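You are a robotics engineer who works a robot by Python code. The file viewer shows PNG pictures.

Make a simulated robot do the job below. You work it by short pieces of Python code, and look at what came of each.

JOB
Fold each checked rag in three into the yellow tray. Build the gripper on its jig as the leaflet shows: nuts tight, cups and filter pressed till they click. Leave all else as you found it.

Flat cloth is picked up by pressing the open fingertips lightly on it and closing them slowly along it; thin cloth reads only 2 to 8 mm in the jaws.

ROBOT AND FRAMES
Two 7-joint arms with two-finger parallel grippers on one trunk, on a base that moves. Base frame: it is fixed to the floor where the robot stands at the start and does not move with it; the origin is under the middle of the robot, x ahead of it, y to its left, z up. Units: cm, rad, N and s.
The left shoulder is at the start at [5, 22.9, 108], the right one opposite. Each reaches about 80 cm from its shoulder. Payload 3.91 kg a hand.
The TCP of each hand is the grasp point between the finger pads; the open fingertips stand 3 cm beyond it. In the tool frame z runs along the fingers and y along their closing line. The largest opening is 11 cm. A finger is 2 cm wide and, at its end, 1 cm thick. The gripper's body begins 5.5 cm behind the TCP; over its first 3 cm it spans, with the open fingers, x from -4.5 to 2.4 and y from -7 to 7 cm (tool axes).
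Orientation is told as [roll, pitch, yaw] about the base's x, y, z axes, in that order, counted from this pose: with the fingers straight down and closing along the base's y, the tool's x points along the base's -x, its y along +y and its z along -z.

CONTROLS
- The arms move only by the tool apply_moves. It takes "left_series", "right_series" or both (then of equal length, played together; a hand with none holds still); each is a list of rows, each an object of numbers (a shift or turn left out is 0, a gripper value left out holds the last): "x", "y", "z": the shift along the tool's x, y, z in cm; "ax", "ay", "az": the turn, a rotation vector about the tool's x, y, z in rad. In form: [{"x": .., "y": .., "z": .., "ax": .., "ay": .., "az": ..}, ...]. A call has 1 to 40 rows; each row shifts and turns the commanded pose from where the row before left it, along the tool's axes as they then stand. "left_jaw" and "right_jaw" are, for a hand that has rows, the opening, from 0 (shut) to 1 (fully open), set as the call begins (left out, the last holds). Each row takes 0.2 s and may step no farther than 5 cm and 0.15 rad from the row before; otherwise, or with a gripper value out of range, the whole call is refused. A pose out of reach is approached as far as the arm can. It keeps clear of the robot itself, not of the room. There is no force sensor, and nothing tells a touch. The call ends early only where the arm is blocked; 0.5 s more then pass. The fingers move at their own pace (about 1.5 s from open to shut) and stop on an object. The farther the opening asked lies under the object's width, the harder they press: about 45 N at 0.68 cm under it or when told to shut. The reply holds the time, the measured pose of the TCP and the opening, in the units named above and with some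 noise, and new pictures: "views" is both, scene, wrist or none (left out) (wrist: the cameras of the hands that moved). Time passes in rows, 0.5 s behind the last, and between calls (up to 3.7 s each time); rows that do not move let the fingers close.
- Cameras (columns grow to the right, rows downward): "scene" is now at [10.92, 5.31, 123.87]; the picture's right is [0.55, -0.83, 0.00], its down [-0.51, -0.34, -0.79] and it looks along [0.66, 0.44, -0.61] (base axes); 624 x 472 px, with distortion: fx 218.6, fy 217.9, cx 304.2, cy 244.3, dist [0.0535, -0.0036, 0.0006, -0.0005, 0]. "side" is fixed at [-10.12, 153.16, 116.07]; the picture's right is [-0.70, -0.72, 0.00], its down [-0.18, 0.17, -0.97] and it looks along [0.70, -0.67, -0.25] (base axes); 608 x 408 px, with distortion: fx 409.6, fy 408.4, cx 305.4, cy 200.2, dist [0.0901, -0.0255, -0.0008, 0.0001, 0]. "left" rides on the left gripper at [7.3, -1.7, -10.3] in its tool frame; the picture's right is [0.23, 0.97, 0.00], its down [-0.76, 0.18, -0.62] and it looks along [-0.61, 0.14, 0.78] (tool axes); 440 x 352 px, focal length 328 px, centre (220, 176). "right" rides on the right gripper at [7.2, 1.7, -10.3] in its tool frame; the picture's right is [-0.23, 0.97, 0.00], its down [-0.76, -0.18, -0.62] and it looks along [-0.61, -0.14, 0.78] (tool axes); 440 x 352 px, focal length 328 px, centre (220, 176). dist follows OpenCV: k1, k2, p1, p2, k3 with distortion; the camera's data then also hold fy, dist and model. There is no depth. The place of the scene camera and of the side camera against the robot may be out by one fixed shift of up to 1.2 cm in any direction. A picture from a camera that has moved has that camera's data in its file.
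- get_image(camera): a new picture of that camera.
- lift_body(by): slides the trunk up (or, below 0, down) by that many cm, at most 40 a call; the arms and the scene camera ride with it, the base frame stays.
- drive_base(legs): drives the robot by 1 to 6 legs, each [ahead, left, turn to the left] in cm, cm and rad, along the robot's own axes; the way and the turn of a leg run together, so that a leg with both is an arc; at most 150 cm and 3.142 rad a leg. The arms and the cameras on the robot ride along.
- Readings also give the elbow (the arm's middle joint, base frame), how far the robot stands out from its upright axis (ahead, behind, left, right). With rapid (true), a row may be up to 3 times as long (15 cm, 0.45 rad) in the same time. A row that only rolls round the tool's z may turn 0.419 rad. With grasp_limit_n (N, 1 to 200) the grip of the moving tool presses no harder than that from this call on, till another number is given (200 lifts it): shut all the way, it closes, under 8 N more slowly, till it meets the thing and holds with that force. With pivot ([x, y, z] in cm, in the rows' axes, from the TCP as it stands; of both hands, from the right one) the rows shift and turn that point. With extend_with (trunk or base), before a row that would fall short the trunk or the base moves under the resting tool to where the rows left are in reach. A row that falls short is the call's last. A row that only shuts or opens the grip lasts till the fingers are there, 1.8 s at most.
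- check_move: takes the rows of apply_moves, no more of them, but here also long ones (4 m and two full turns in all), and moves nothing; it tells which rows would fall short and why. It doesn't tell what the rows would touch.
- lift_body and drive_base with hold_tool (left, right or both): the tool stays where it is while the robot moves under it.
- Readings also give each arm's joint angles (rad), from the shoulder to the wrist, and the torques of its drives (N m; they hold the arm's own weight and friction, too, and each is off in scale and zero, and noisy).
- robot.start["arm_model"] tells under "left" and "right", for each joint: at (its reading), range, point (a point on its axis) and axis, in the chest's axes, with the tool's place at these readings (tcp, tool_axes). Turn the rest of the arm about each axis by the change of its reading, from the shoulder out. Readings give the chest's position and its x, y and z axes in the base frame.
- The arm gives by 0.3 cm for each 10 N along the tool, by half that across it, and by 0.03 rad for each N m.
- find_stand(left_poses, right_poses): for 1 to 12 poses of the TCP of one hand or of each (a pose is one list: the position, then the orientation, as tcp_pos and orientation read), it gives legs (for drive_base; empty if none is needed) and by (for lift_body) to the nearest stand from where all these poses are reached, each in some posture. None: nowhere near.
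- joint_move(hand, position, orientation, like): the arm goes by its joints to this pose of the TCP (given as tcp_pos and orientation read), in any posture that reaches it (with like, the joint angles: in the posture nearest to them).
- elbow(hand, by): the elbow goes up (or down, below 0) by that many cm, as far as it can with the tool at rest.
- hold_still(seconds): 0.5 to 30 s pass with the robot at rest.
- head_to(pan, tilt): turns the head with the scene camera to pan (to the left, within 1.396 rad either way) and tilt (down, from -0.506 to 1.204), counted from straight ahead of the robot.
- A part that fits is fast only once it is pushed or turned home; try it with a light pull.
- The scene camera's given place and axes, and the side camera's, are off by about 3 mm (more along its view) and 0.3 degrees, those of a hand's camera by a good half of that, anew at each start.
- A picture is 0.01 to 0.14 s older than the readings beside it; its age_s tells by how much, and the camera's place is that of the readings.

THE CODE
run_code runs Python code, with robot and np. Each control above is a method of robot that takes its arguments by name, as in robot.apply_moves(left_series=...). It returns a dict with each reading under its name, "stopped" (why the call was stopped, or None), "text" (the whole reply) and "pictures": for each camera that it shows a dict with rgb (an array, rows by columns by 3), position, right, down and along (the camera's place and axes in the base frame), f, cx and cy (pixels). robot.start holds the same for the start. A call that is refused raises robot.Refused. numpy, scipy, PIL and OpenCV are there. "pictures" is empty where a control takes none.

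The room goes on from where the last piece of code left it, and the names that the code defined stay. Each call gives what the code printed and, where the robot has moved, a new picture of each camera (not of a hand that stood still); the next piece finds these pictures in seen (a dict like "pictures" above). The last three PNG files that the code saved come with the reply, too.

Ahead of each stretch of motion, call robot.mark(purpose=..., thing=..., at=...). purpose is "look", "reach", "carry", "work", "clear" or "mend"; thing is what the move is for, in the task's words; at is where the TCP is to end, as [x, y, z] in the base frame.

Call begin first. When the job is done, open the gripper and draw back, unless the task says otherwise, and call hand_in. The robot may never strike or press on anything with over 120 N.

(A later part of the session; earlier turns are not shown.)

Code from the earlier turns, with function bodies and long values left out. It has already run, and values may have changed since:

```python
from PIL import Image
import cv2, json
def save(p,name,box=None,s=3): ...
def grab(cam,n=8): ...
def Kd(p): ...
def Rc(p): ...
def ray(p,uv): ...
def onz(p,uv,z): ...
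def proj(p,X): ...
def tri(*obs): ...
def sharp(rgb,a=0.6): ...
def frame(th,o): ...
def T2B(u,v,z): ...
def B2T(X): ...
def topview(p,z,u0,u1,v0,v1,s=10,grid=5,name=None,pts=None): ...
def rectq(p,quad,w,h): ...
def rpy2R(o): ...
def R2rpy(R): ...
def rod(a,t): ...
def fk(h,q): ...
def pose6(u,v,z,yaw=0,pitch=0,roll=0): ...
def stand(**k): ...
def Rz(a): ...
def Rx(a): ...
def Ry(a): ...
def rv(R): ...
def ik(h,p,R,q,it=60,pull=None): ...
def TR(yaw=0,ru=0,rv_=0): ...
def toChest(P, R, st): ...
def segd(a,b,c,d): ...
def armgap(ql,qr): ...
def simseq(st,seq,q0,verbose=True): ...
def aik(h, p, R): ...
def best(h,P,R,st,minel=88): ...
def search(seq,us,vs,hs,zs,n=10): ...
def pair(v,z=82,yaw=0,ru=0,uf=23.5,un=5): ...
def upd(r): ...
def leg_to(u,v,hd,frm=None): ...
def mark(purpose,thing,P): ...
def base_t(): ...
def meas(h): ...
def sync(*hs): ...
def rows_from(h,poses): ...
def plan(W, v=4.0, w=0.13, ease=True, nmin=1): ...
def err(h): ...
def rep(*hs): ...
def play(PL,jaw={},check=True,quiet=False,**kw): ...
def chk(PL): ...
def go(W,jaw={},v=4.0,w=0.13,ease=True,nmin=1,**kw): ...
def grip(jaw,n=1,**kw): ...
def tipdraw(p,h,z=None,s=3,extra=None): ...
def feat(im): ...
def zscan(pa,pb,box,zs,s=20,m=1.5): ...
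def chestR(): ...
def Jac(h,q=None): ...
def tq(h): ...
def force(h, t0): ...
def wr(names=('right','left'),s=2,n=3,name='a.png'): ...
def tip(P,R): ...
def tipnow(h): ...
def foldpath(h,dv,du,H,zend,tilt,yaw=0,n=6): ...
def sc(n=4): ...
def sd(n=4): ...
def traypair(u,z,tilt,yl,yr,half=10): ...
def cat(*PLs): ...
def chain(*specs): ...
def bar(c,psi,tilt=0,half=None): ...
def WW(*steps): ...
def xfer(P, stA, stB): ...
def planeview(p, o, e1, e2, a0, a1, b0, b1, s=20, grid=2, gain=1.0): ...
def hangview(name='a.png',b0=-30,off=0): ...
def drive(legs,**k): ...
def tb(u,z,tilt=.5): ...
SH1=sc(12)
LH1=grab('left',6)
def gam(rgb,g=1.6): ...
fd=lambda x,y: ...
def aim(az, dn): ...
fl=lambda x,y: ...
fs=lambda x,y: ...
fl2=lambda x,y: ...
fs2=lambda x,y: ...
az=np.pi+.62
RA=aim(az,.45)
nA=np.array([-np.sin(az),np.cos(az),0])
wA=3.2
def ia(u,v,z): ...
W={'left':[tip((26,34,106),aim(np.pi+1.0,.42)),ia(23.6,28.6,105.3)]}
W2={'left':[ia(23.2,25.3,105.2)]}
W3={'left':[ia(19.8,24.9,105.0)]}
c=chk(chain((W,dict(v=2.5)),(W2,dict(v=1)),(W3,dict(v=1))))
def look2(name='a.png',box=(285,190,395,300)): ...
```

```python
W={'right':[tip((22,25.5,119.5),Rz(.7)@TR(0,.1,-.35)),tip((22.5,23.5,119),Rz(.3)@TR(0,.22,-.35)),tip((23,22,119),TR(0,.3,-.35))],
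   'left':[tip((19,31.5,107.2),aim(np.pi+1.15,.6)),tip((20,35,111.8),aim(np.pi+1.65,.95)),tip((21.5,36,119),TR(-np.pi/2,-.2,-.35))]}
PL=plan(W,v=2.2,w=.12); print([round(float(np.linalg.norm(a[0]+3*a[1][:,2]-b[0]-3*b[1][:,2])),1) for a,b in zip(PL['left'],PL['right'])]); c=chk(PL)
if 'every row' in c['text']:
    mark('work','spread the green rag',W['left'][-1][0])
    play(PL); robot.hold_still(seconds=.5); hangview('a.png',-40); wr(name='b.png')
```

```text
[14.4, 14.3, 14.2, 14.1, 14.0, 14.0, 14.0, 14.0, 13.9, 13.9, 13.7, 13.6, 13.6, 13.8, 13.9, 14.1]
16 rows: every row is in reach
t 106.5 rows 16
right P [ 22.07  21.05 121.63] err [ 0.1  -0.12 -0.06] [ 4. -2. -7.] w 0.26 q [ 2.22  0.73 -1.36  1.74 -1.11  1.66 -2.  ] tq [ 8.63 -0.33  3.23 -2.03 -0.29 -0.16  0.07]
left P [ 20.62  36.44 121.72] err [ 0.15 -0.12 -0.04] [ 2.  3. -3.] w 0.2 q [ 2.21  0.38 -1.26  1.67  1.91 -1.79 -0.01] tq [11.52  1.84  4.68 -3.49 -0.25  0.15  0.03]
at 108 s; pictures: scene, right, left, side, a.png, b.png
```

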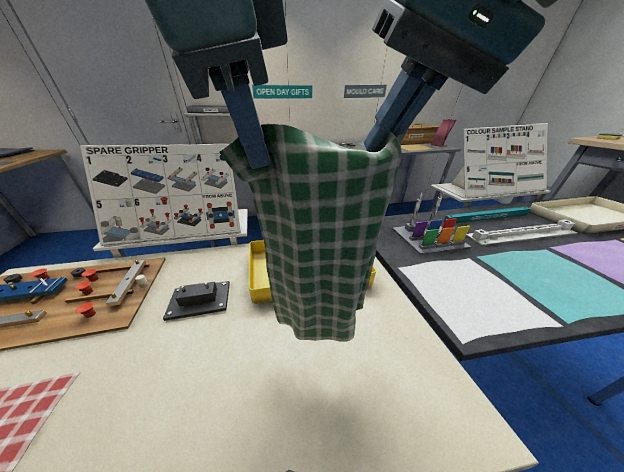

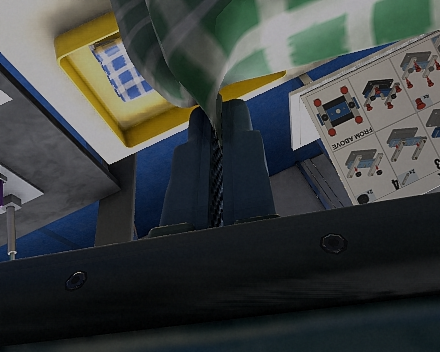

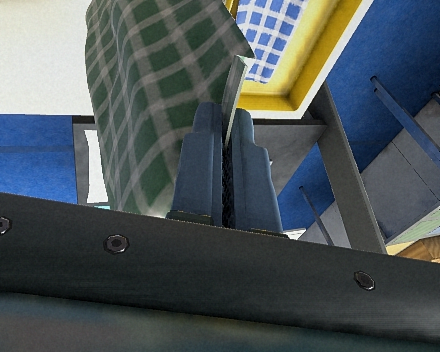

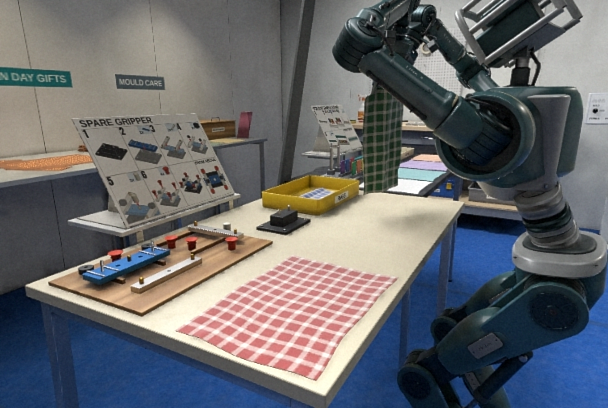

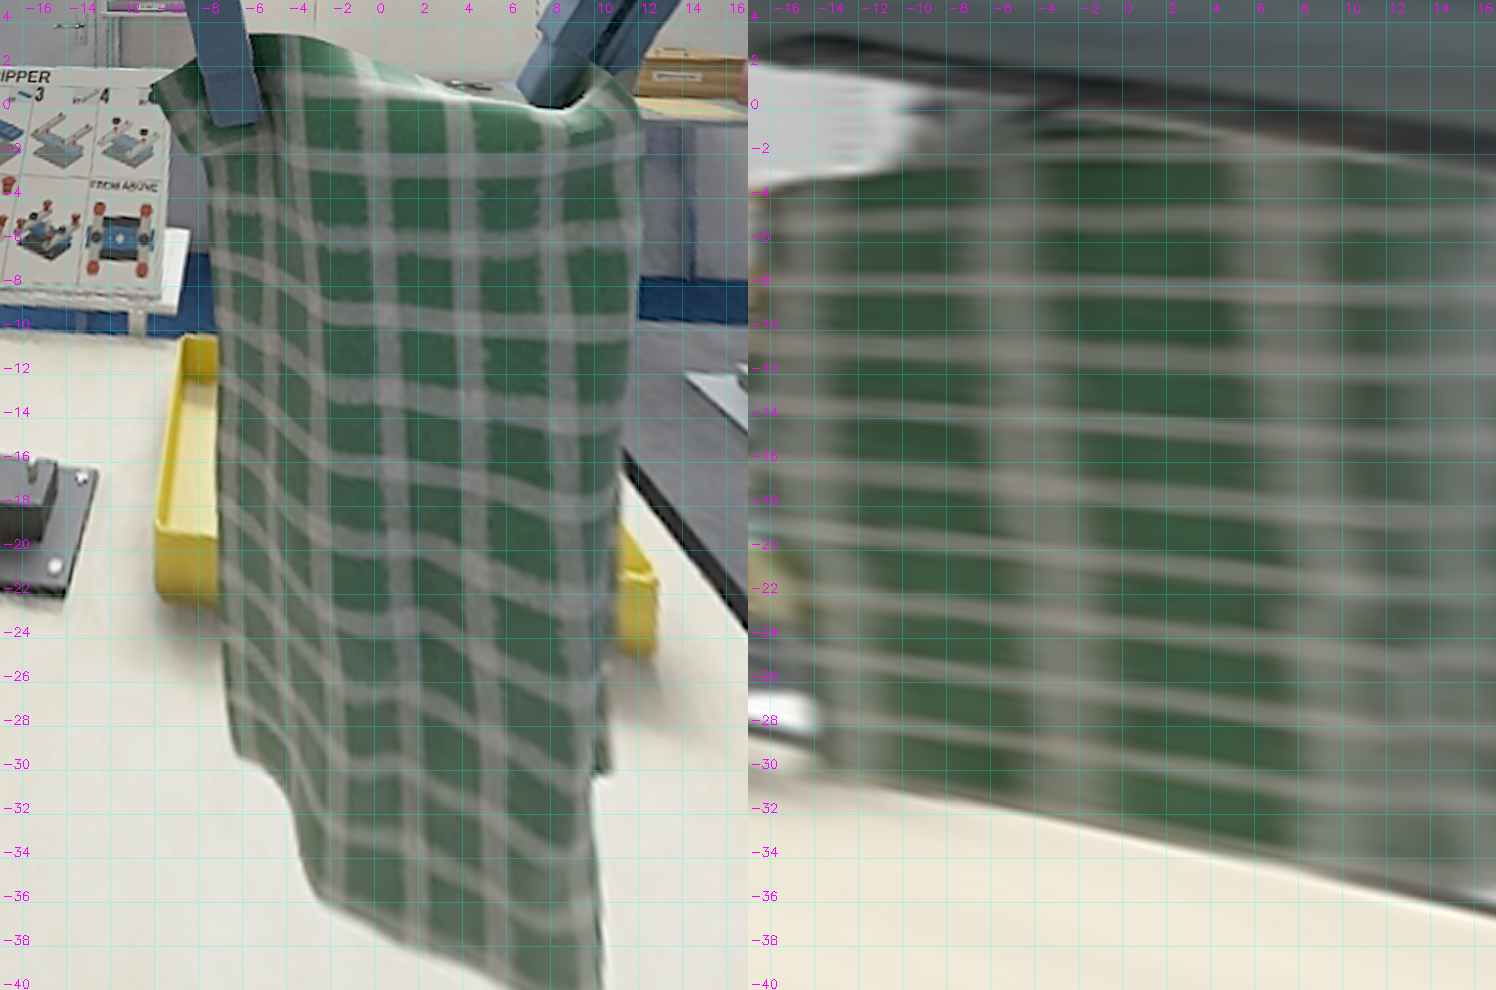

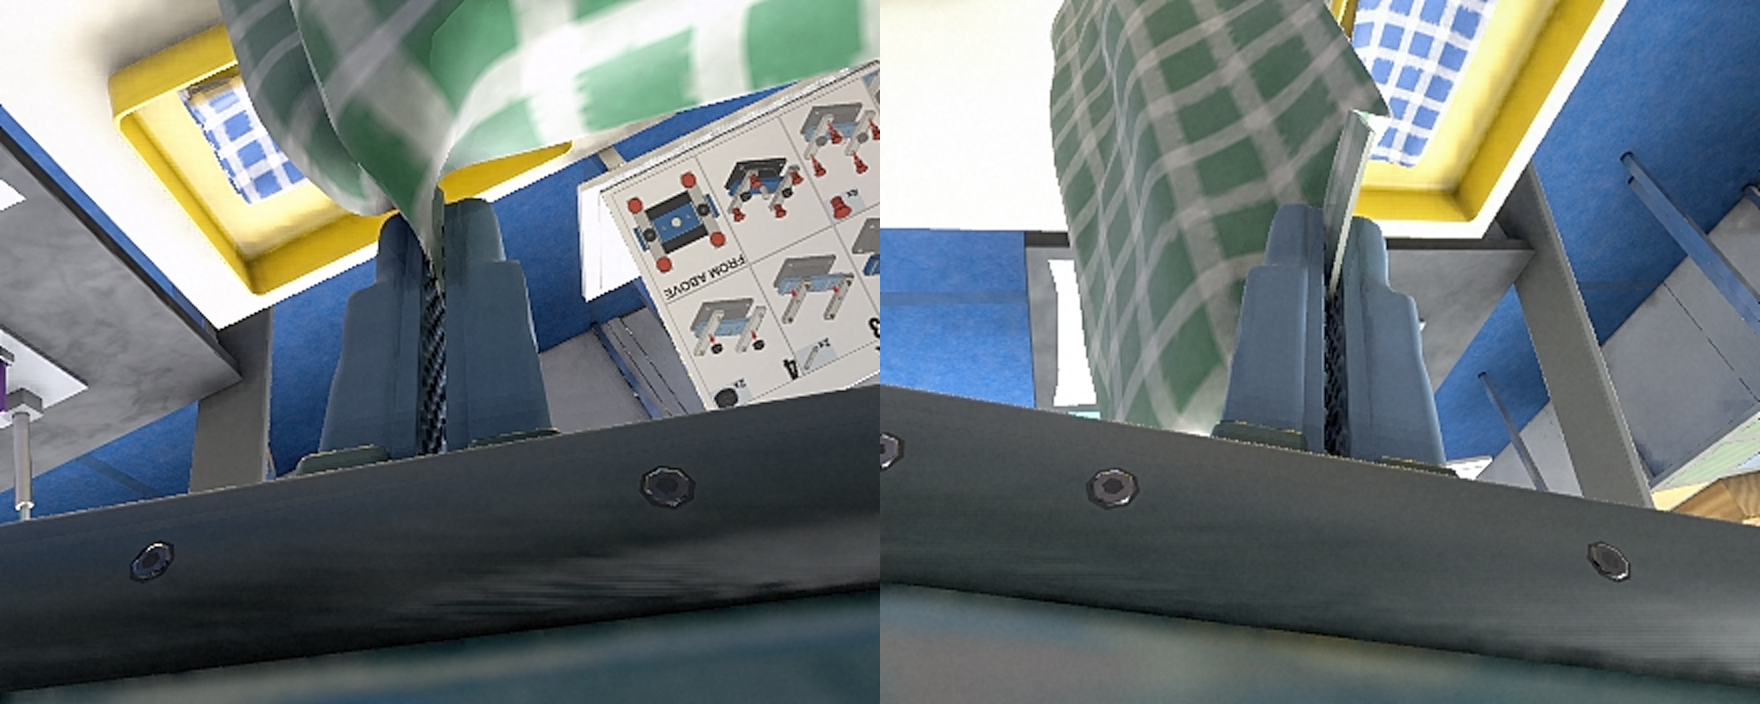

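```python
mark('work','spread the green rag',(3,21,119))
drive([leg_to(-29.5,36,-.1)])
def gp(u,z,tl,tr,vc=28.5,half=8.6): return {'left':tip((u,vc+half,z),TR(-np.pi/2,-.1,-tl)),'right':tip((u+.5,vc-half,z),TR(-.8,.12,-tr))}
W=WW(gp(4,116,.2,.65))
PL=plan(W,v=1.6,w=.11); c=chk(PL)
if 'every row' in c['text']:
    play(PL); hangview('a.png',-40); wr(name='b.png')
```

```text
stopped None base [-29.34  36.03  -0.1  108.1 ]
left P [  7.99  34.95 121.75] err [ 0.14 -0.08 -0.01] [-1.  3. -2.] w 0.2 q [ 2.21  0.38 -1.26  1.67  1.91 -1.79 -0.01] tq [11.52  1.13  4.6  -3.26 -0.38  0.04  0.08]
right P [  9.35  19.49 121.65] err [ 0.04 -0.14 -0.04] [ 4. -2. -6.] w 0.26 q [ 2.22  0.73 -1.36  1.74 -1.11  1.66 -2.  ] tq [ 8.52 -0.65  2.85 -1.96 -0.27 -0.23 -0.01]
9 rows: every row is in reach
t 111.7 rows 9
left P [  3.47  37.26 118.87] err [ 0.07 -0.13 -0.06] [ 2.  1. -0.] w 0.2 q [ 2.29  0.44 -1.37  1.79  2.14 -1.77  0.03] tq [11.    2.29  4.14 -4.1  -0.1  -0.56 -0.03]
right P [  2.67  19.59 118.34] err [-0.01 -0.02 -0.03] [  5.  -6. -10.] w 0.26 q [ 2.41  0.85 -1.43  2.2  -1.27  1.57 -0.95] tq [ 5.21 -1.22  1.48 -3.31 -0.51  0.37 -0.03]
at 113 s; pictures: scene, right, left, side, a.png, b.png
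```

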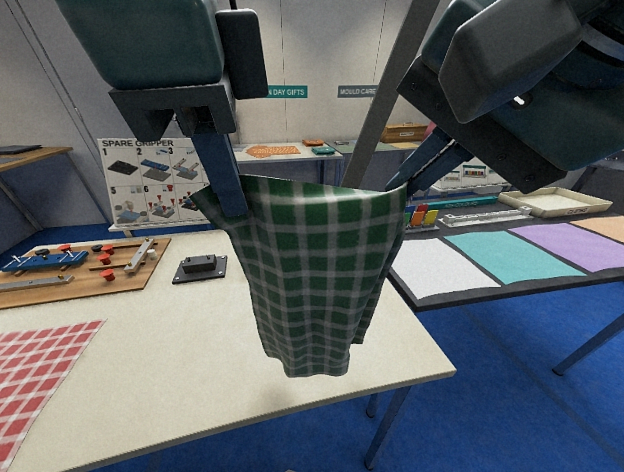

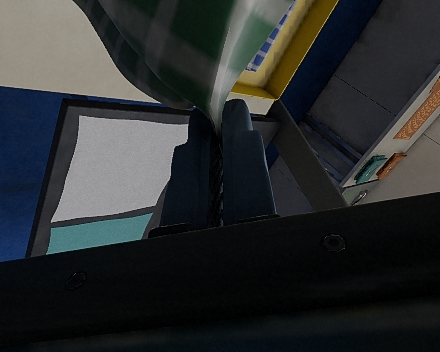

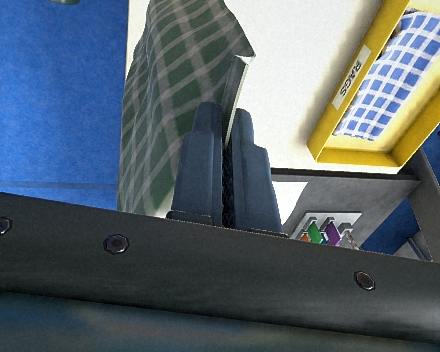

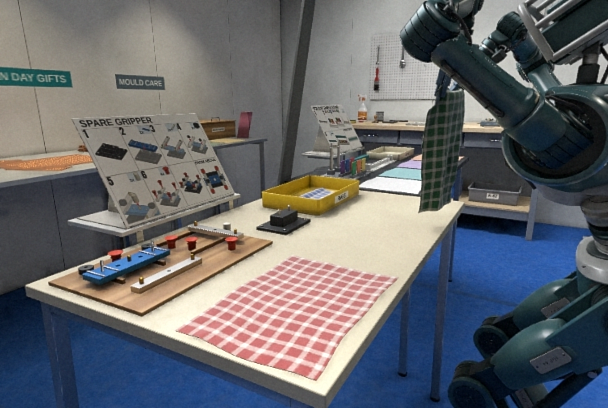

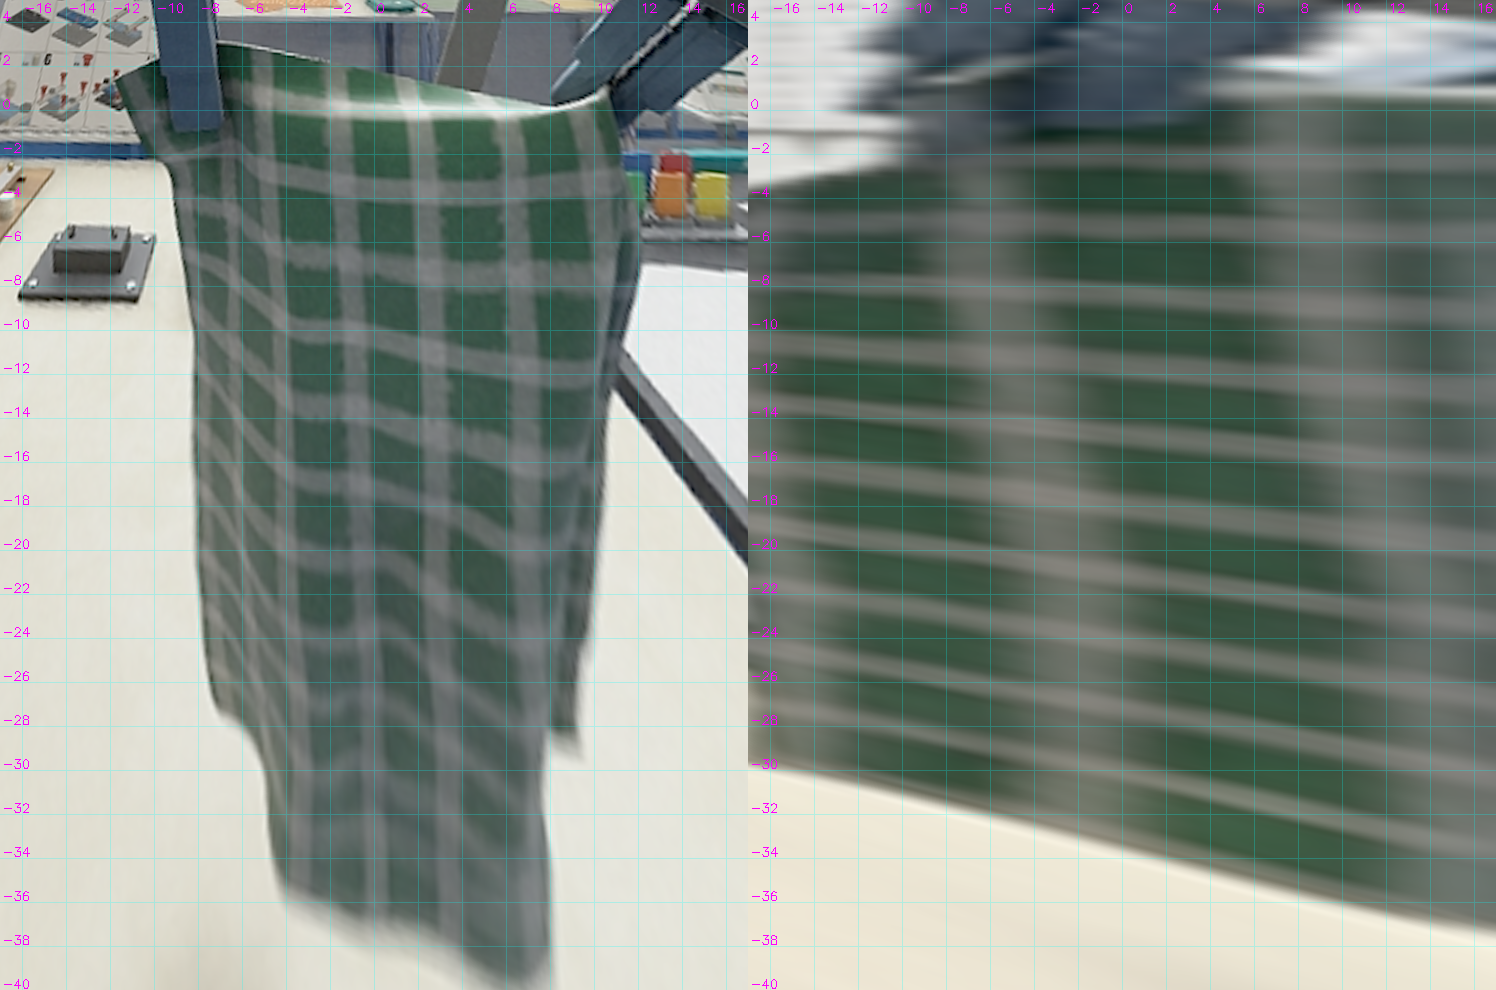

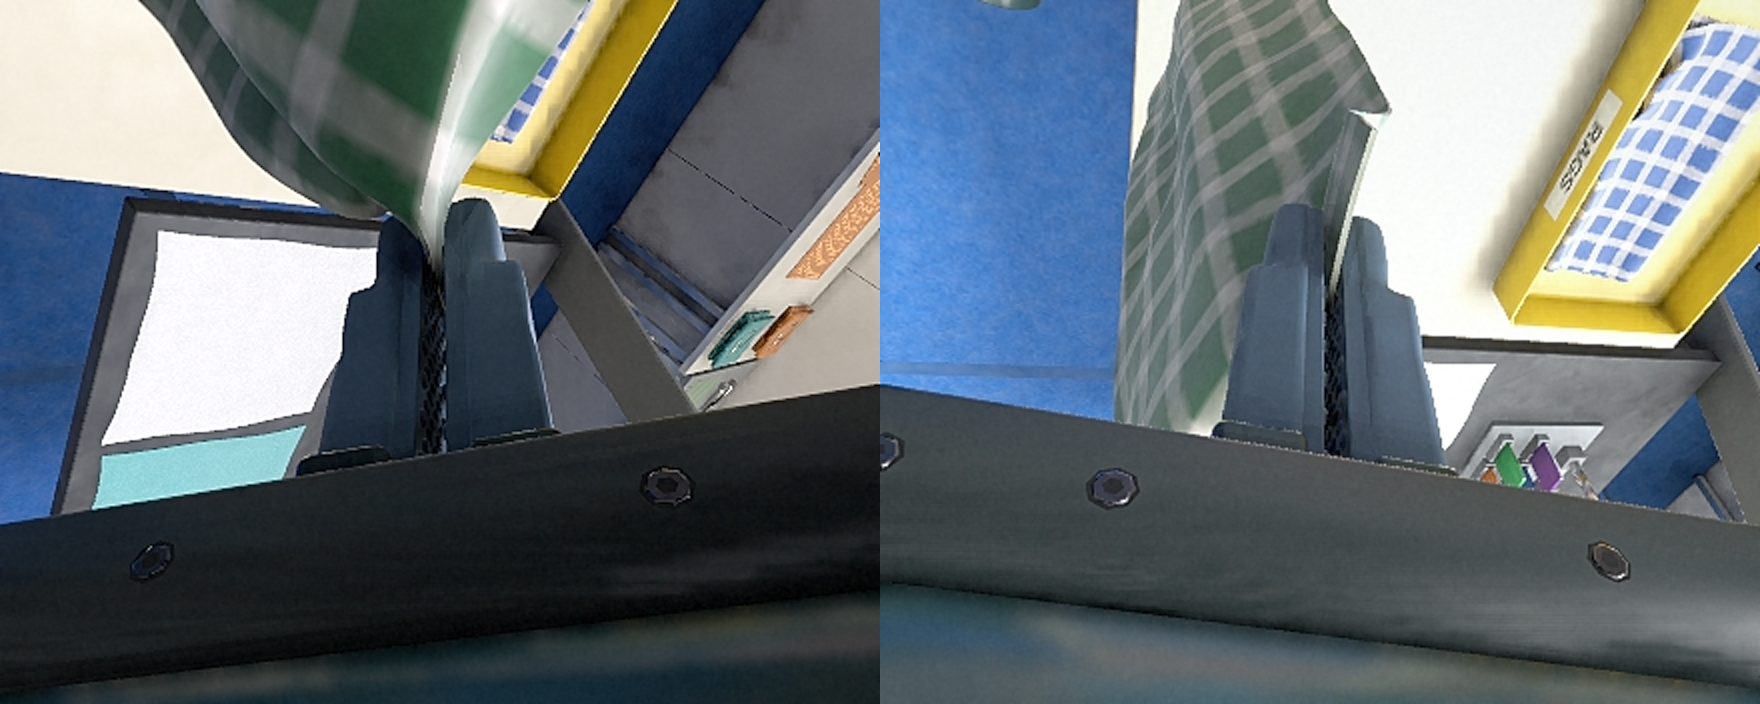

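```python
W=WW(gp(5.2,113,.2,.62,half=8.9),gp(8.5,110,.2,.58,half=9.0),gp(19,100,.15,.45,half=9.0),gp(29,90,.1,.3,half=9.0),gp(33.3,84.5,.1,.25,half=9.0))
PL=plan(W,v=2.4,w=.11); c=chk(PL)
if 'every row' in c['text']:
    mark('work','lay the green rag flat',W['right'][-1][0])
    play(PL); S=sc(8); topview(S,79.9,-6,40,8,48,22,grid=2,name='a.png'); wr(name='b.png')
```

```text
21 rows: every row is in reach
t 119.6 rows 21
left P [32.97 37.6  87.42] err [-0.03 -0.2  -0.05] [ 4.  4. -3.] w 0.2 q [ 1.6   0.2  -1.72  0.91  1.68 -1.34 -0.77] tq [17.94  1.49  4.07 -1.34 -0.4  -0.22  0.04]
right P [33.   19.11 87.41] err [-0.05 -0.04  0.02] [ 7. -2. -9.] w 0.26 q [ 1.61  0.33 -1.75  1.03 -1.49  1.17 -1.71] tq [13.73  1.86  3.01 -1.6  -0.44 -0.02 -0.04]
at 120 s; pictures: scene, right, left, side, a.png, b.png
```

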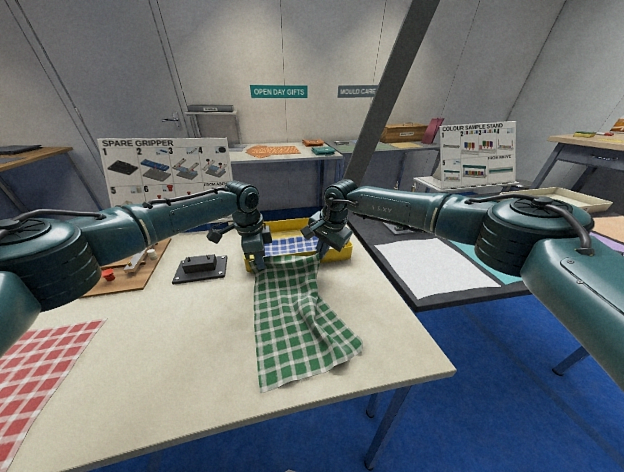

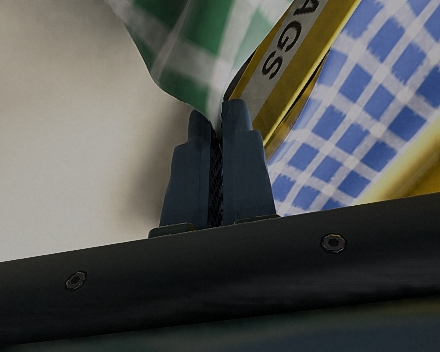

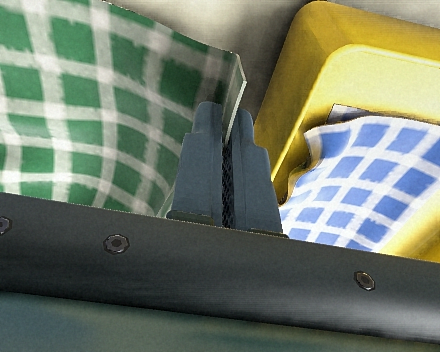

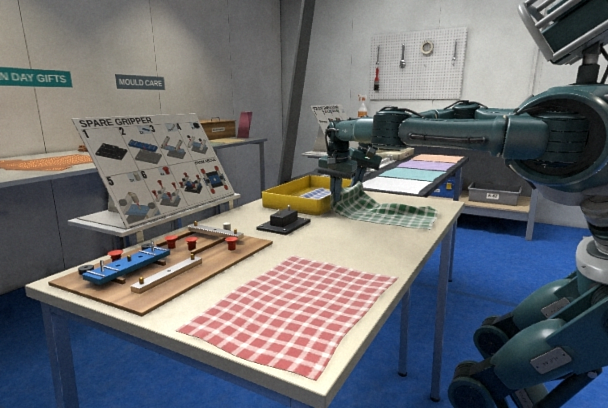

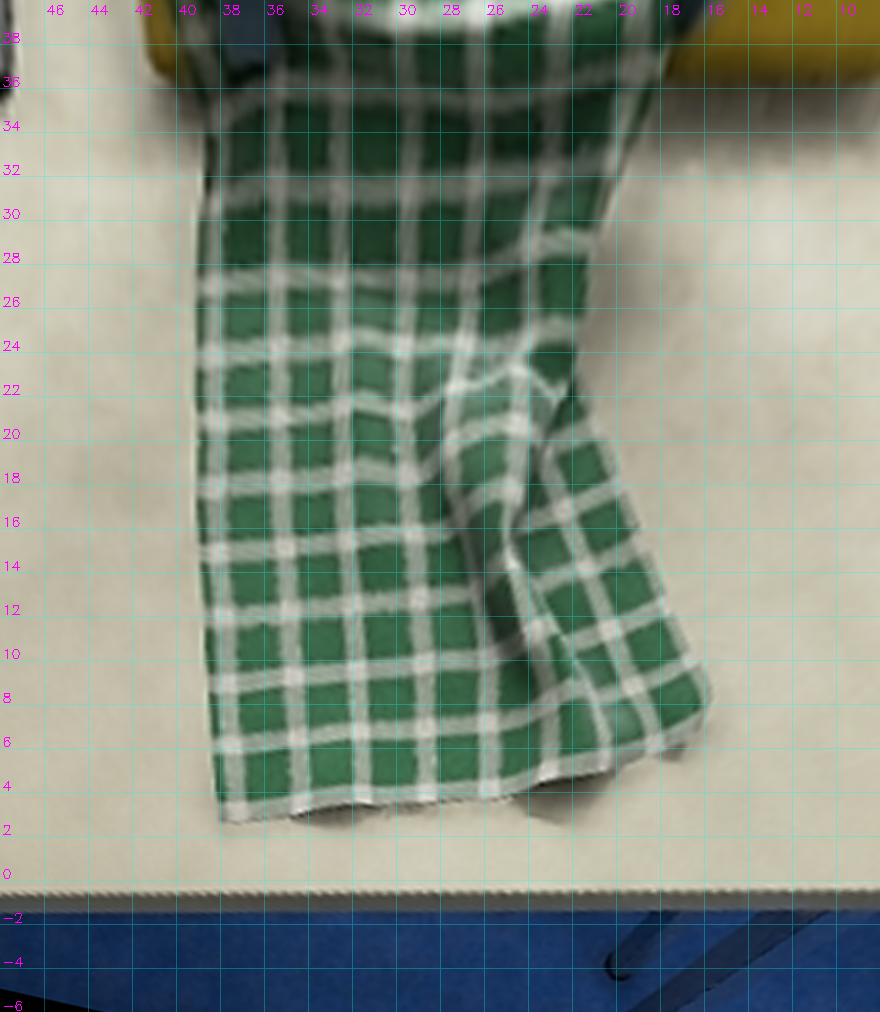

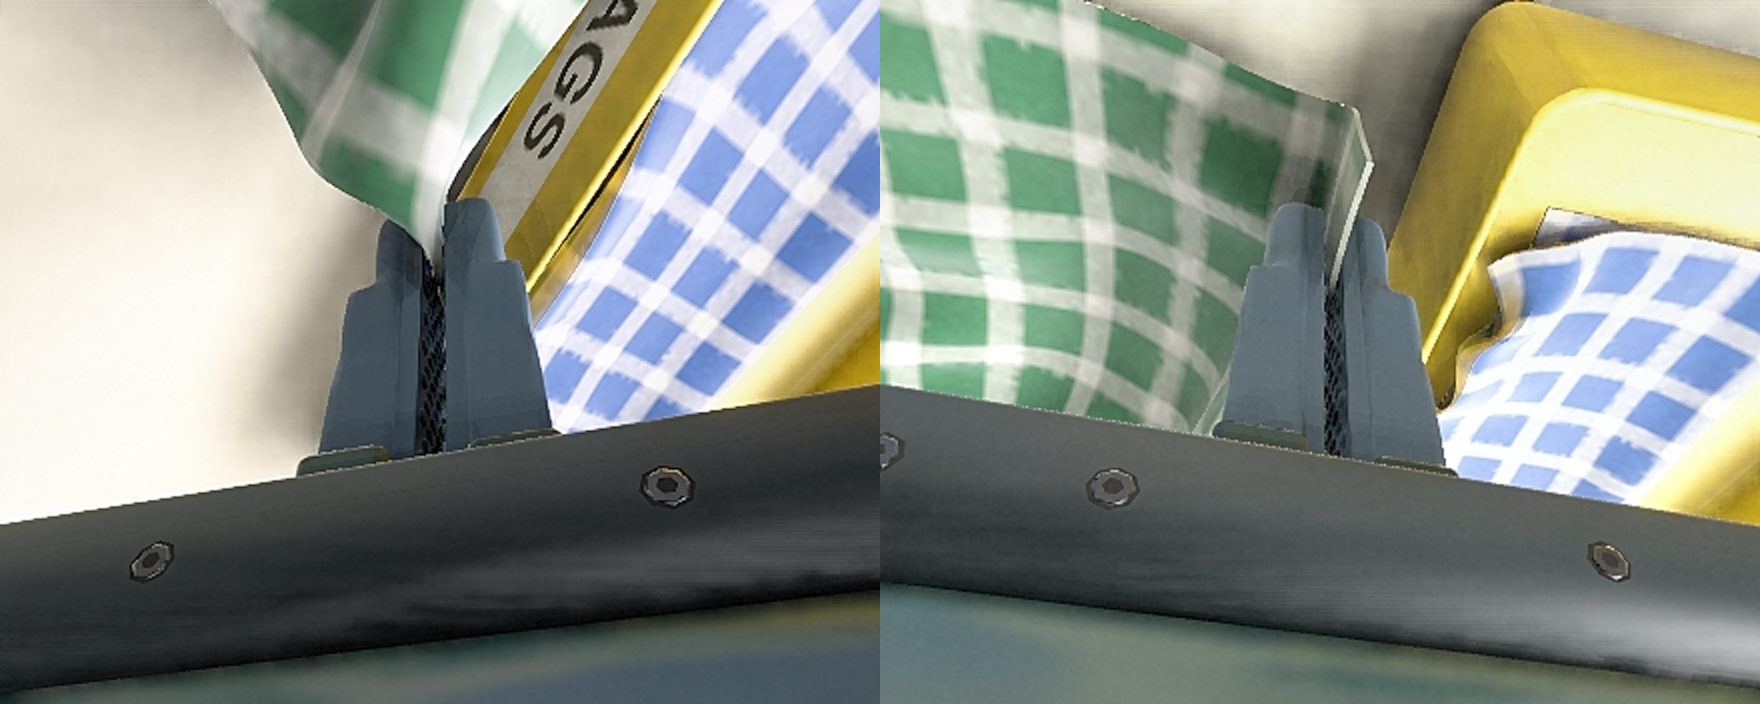

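```python
go(WW(gp(33.6,82.3,.05,.2,half=9.1)),v=1.5,quiet=True)
mark('clear','green rag',(32,19,95))
grip({'left':3.0,'right':3.0},grasp_limit_n=200,quiet=True)
W={'left':[tip((33.3,37.5,86),TR(-np.pi/2,-.05,-.1)),tip((32,37.3,92),TR(-np.pi/2,0,-.2))],'right':[tip((33.5,18.5,86),TR(-.9,.1,-.2)),tip((32,18,92),TR(-1.2,0,-.2))]}
go(W,v=2.5)
S=sc(8); L=grab('left',4); topview(S,79.9,-6,40,8,48,22,grid=2,name='a.png'); wr(name='b.png')
save(S,'c.png',(240,215,360,285),10)
```

```text
t 123.3 rows 6
left P [31.47 37.28 94.87] err [ 0.07 -0.02 -0.07] [-2.  4. -0.] w 3.0 q [ 1.76  0.22 -1.74  1.07  1.64 -1.44 -0.63] tq [17.25  0.5   5.23 -1.77  0.01 -0.06 -0.05]
right P [31.41 17.85 94.91] err [ 0.   -0.15 -0.03] [ 0.  2. -6.] w 2.97 q [ 1.77  0.31 -1.76  1.05 -1.46  1.4  -1.31] tq [13.95  1.23  3.8  -1.04 -0.08 -0.24 -0.07]
at 123 s; pictures: scene, right, left, side, a.png, b.png, c.png
```

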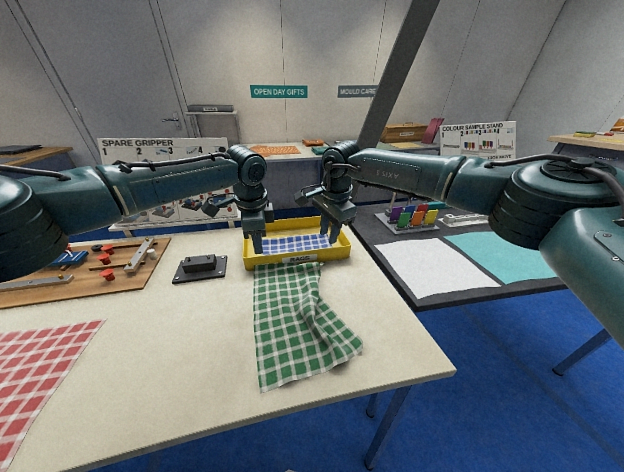

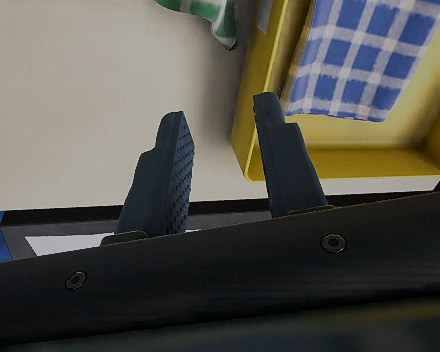

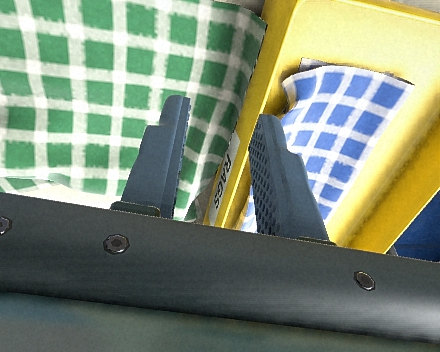

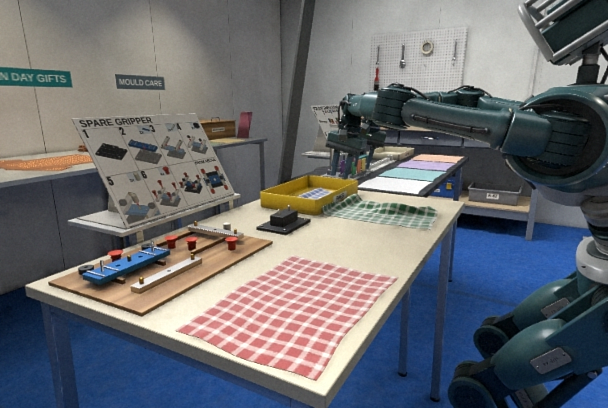

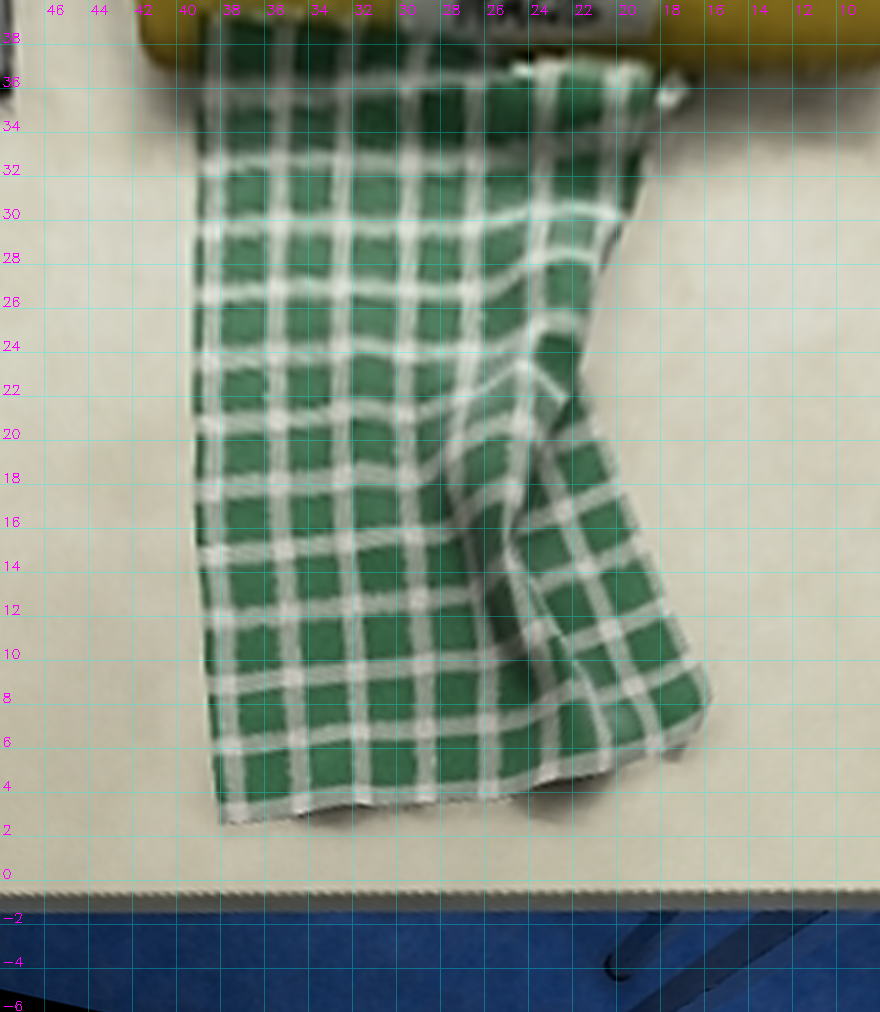

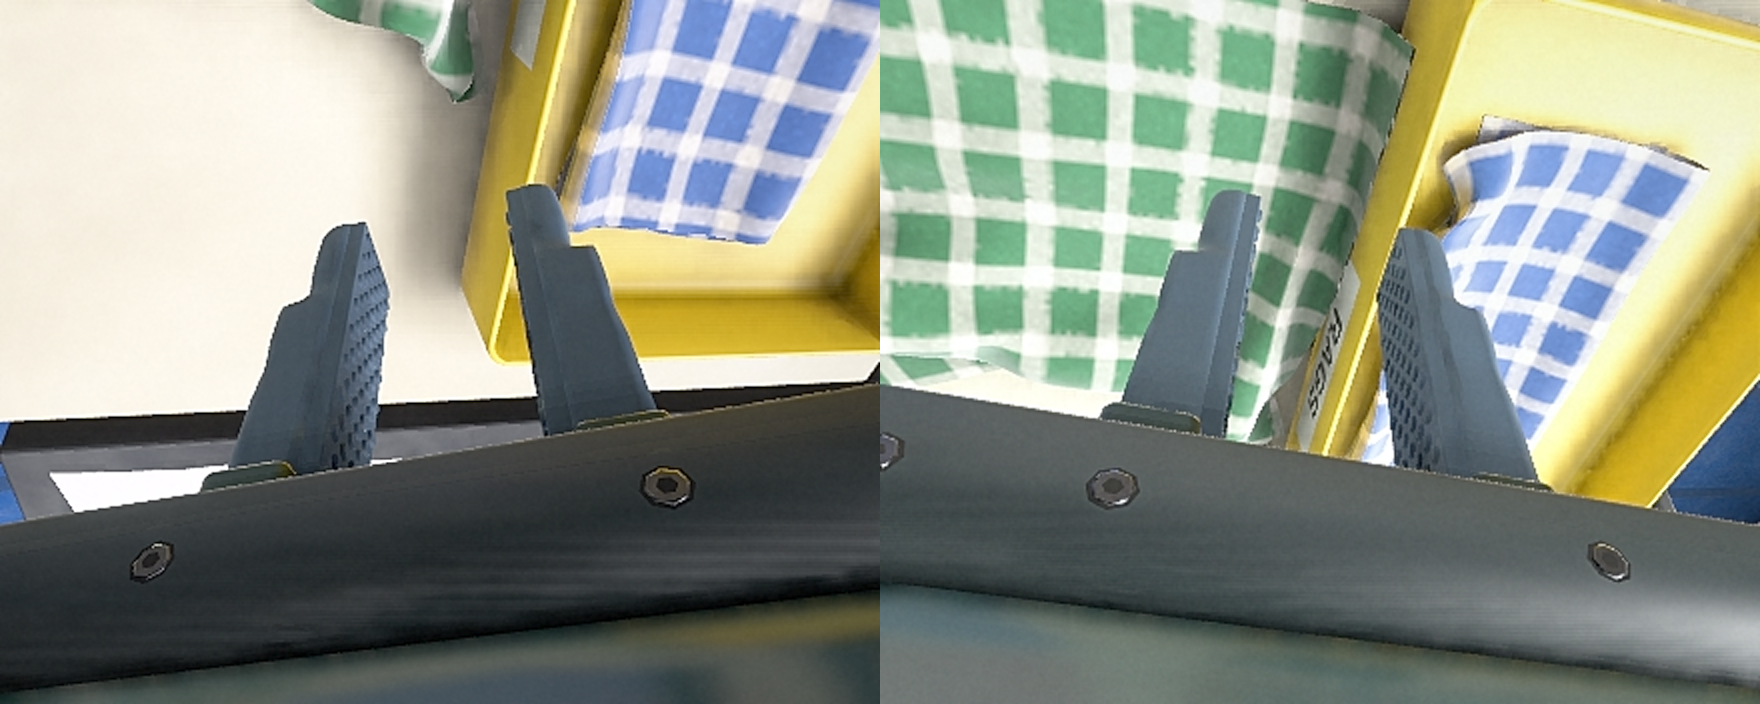

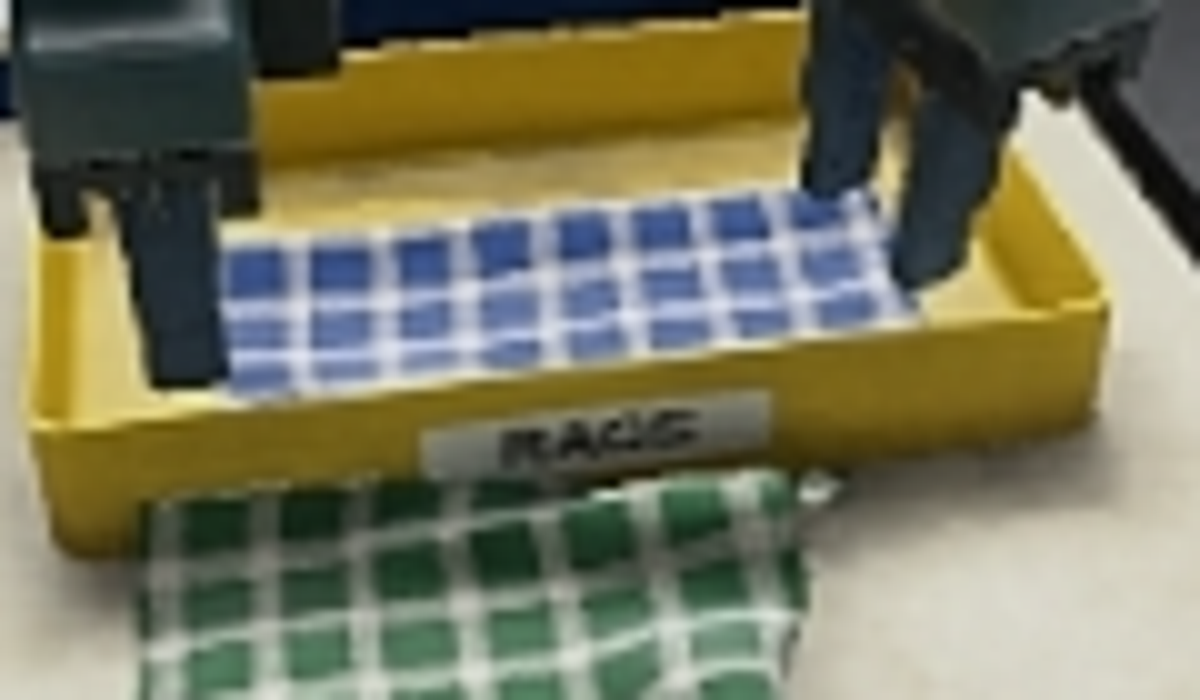

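```python
R=grab('right',3)
rows=[]
for z in (80.6,81.8):
    rows.append(np.hstack([topview(p,z,36,55,9,39,17,grid=2) for p in (SH1,L,R)]))
Image.fromarray(np.vstack(rows)).save('a.png')
save(gam(L['rgb'],1.0),'b.png',(240,40,440,260),5)
save(gam(LH1['rgb'],1.0),'c.png',(290,0,440,140),7)
```

```text
at 123 s; pictures: a.png, b.png, c.png
```

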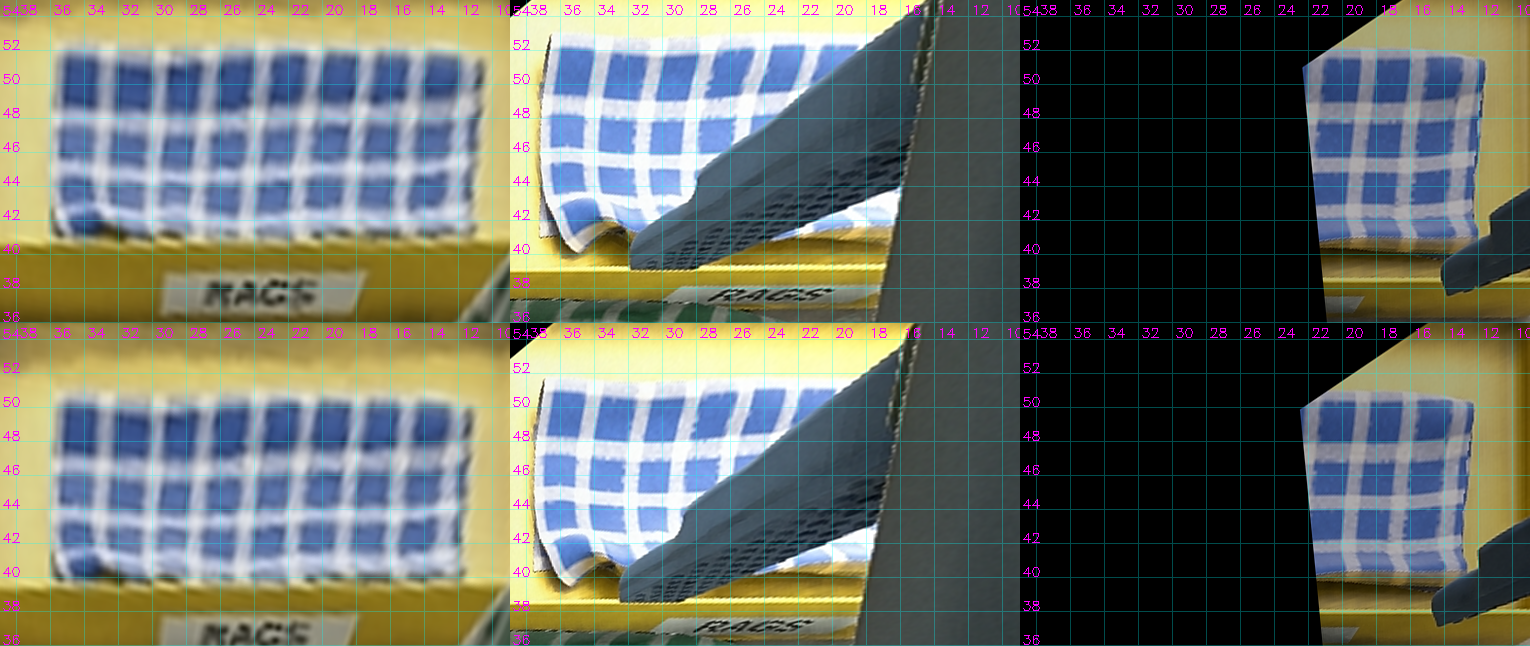

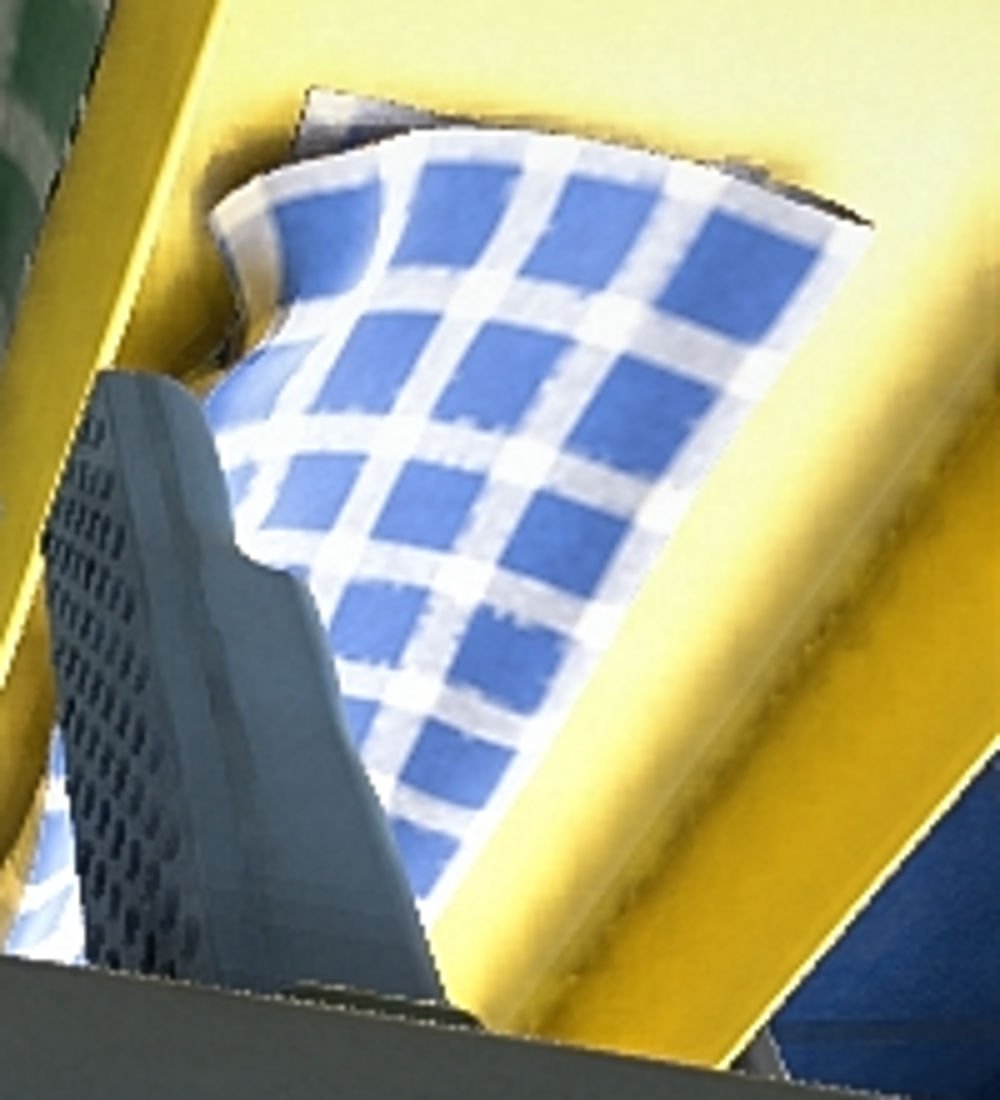

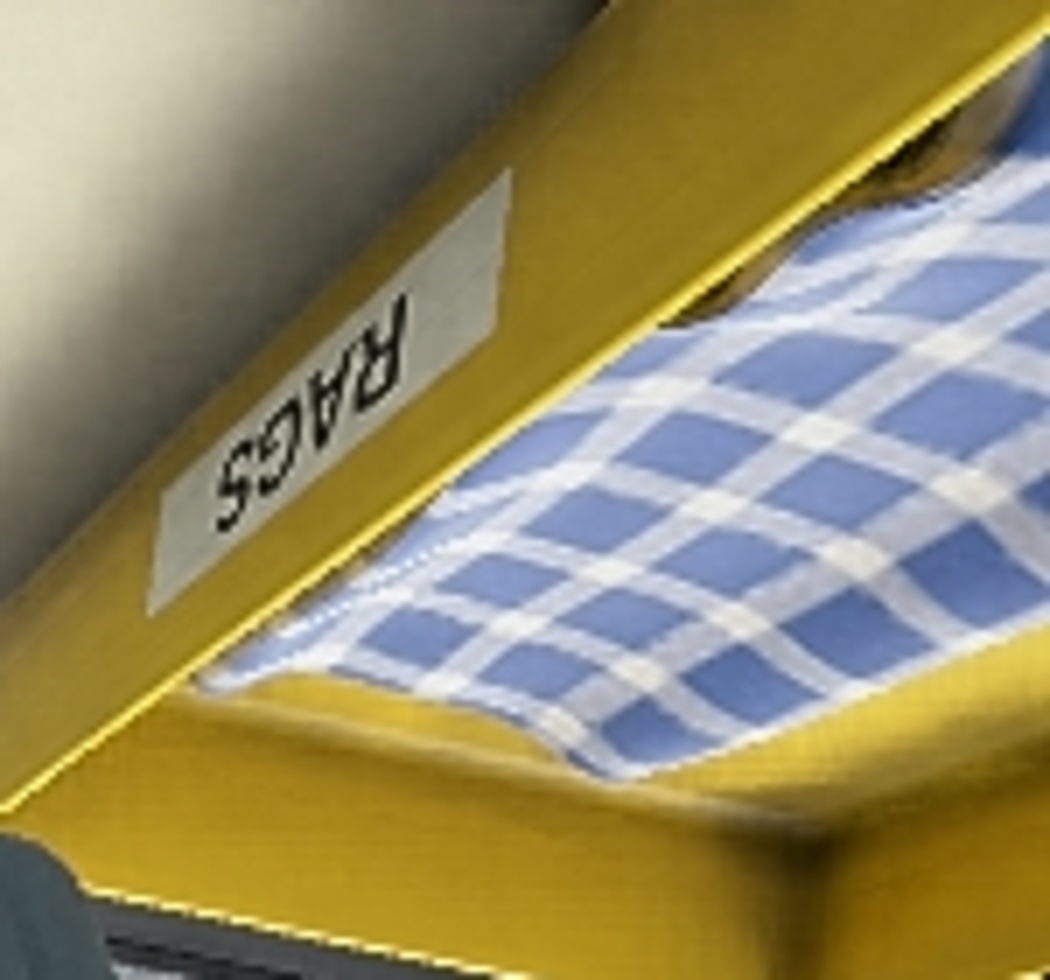

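```python
mark('reach','green rag, one-third line',(15.9,21.7,82.6))
W={'left':[tip((23,41,90),TR(-np.pi/2,0,-.1)),tip((14.2,43,86),TR(-np.pi/2))],'right':[tip((21,20.5,89),TR(-1.2,0,-.05)),tip((15.9,21.7,82.2),TR(-np.pi/2+.37))]}
PL=plan(W,v=3); c=chk(PL)
if 'every row' in c['text']:
    play(PL,{'left':3.6,'right':3.6}); R=grab('right',3); L=grab('left',3)
    Image.fromarray(tipdraw({**R,'rgb':gam(R['rgb'])},'right',79.85)).save('a.png')
    Image.fromarray(np.hstack([topview(L,79.85,2,24,24,42,36,grid=1,),topview({**R,'rgb':gam(R['rgb'])},79.85,2,24,12,30,36,grid=1)])).save('b.png')
```

```text
9 rows: every row is in reach
t 125.7 rows 9
left P [14.2  42.98 89.03] err [ 0.   -0.02  0.03] [4. 0. 2.] w 3.6 q [ 1.75  0.59 -1.79  1.87  1.68 -1.42 -0.22] tq [13.57 -0.74  5.98 -0.87  0.16 -0.16 -0.04]
right P [15.95 21.62 85.18] err [ 0.05 -0.08 -0.02] [ 3. -1. -7.] w 3.56 q [ 1.71  0.49 -1.87  1.68 -1.48  1.32 -0.87] tq [11.54  0.45  4.34 -0.39  0.07 -0.03  0.04]
at 126 s; pictures: scene, right, left, side, a.png, b.png
```

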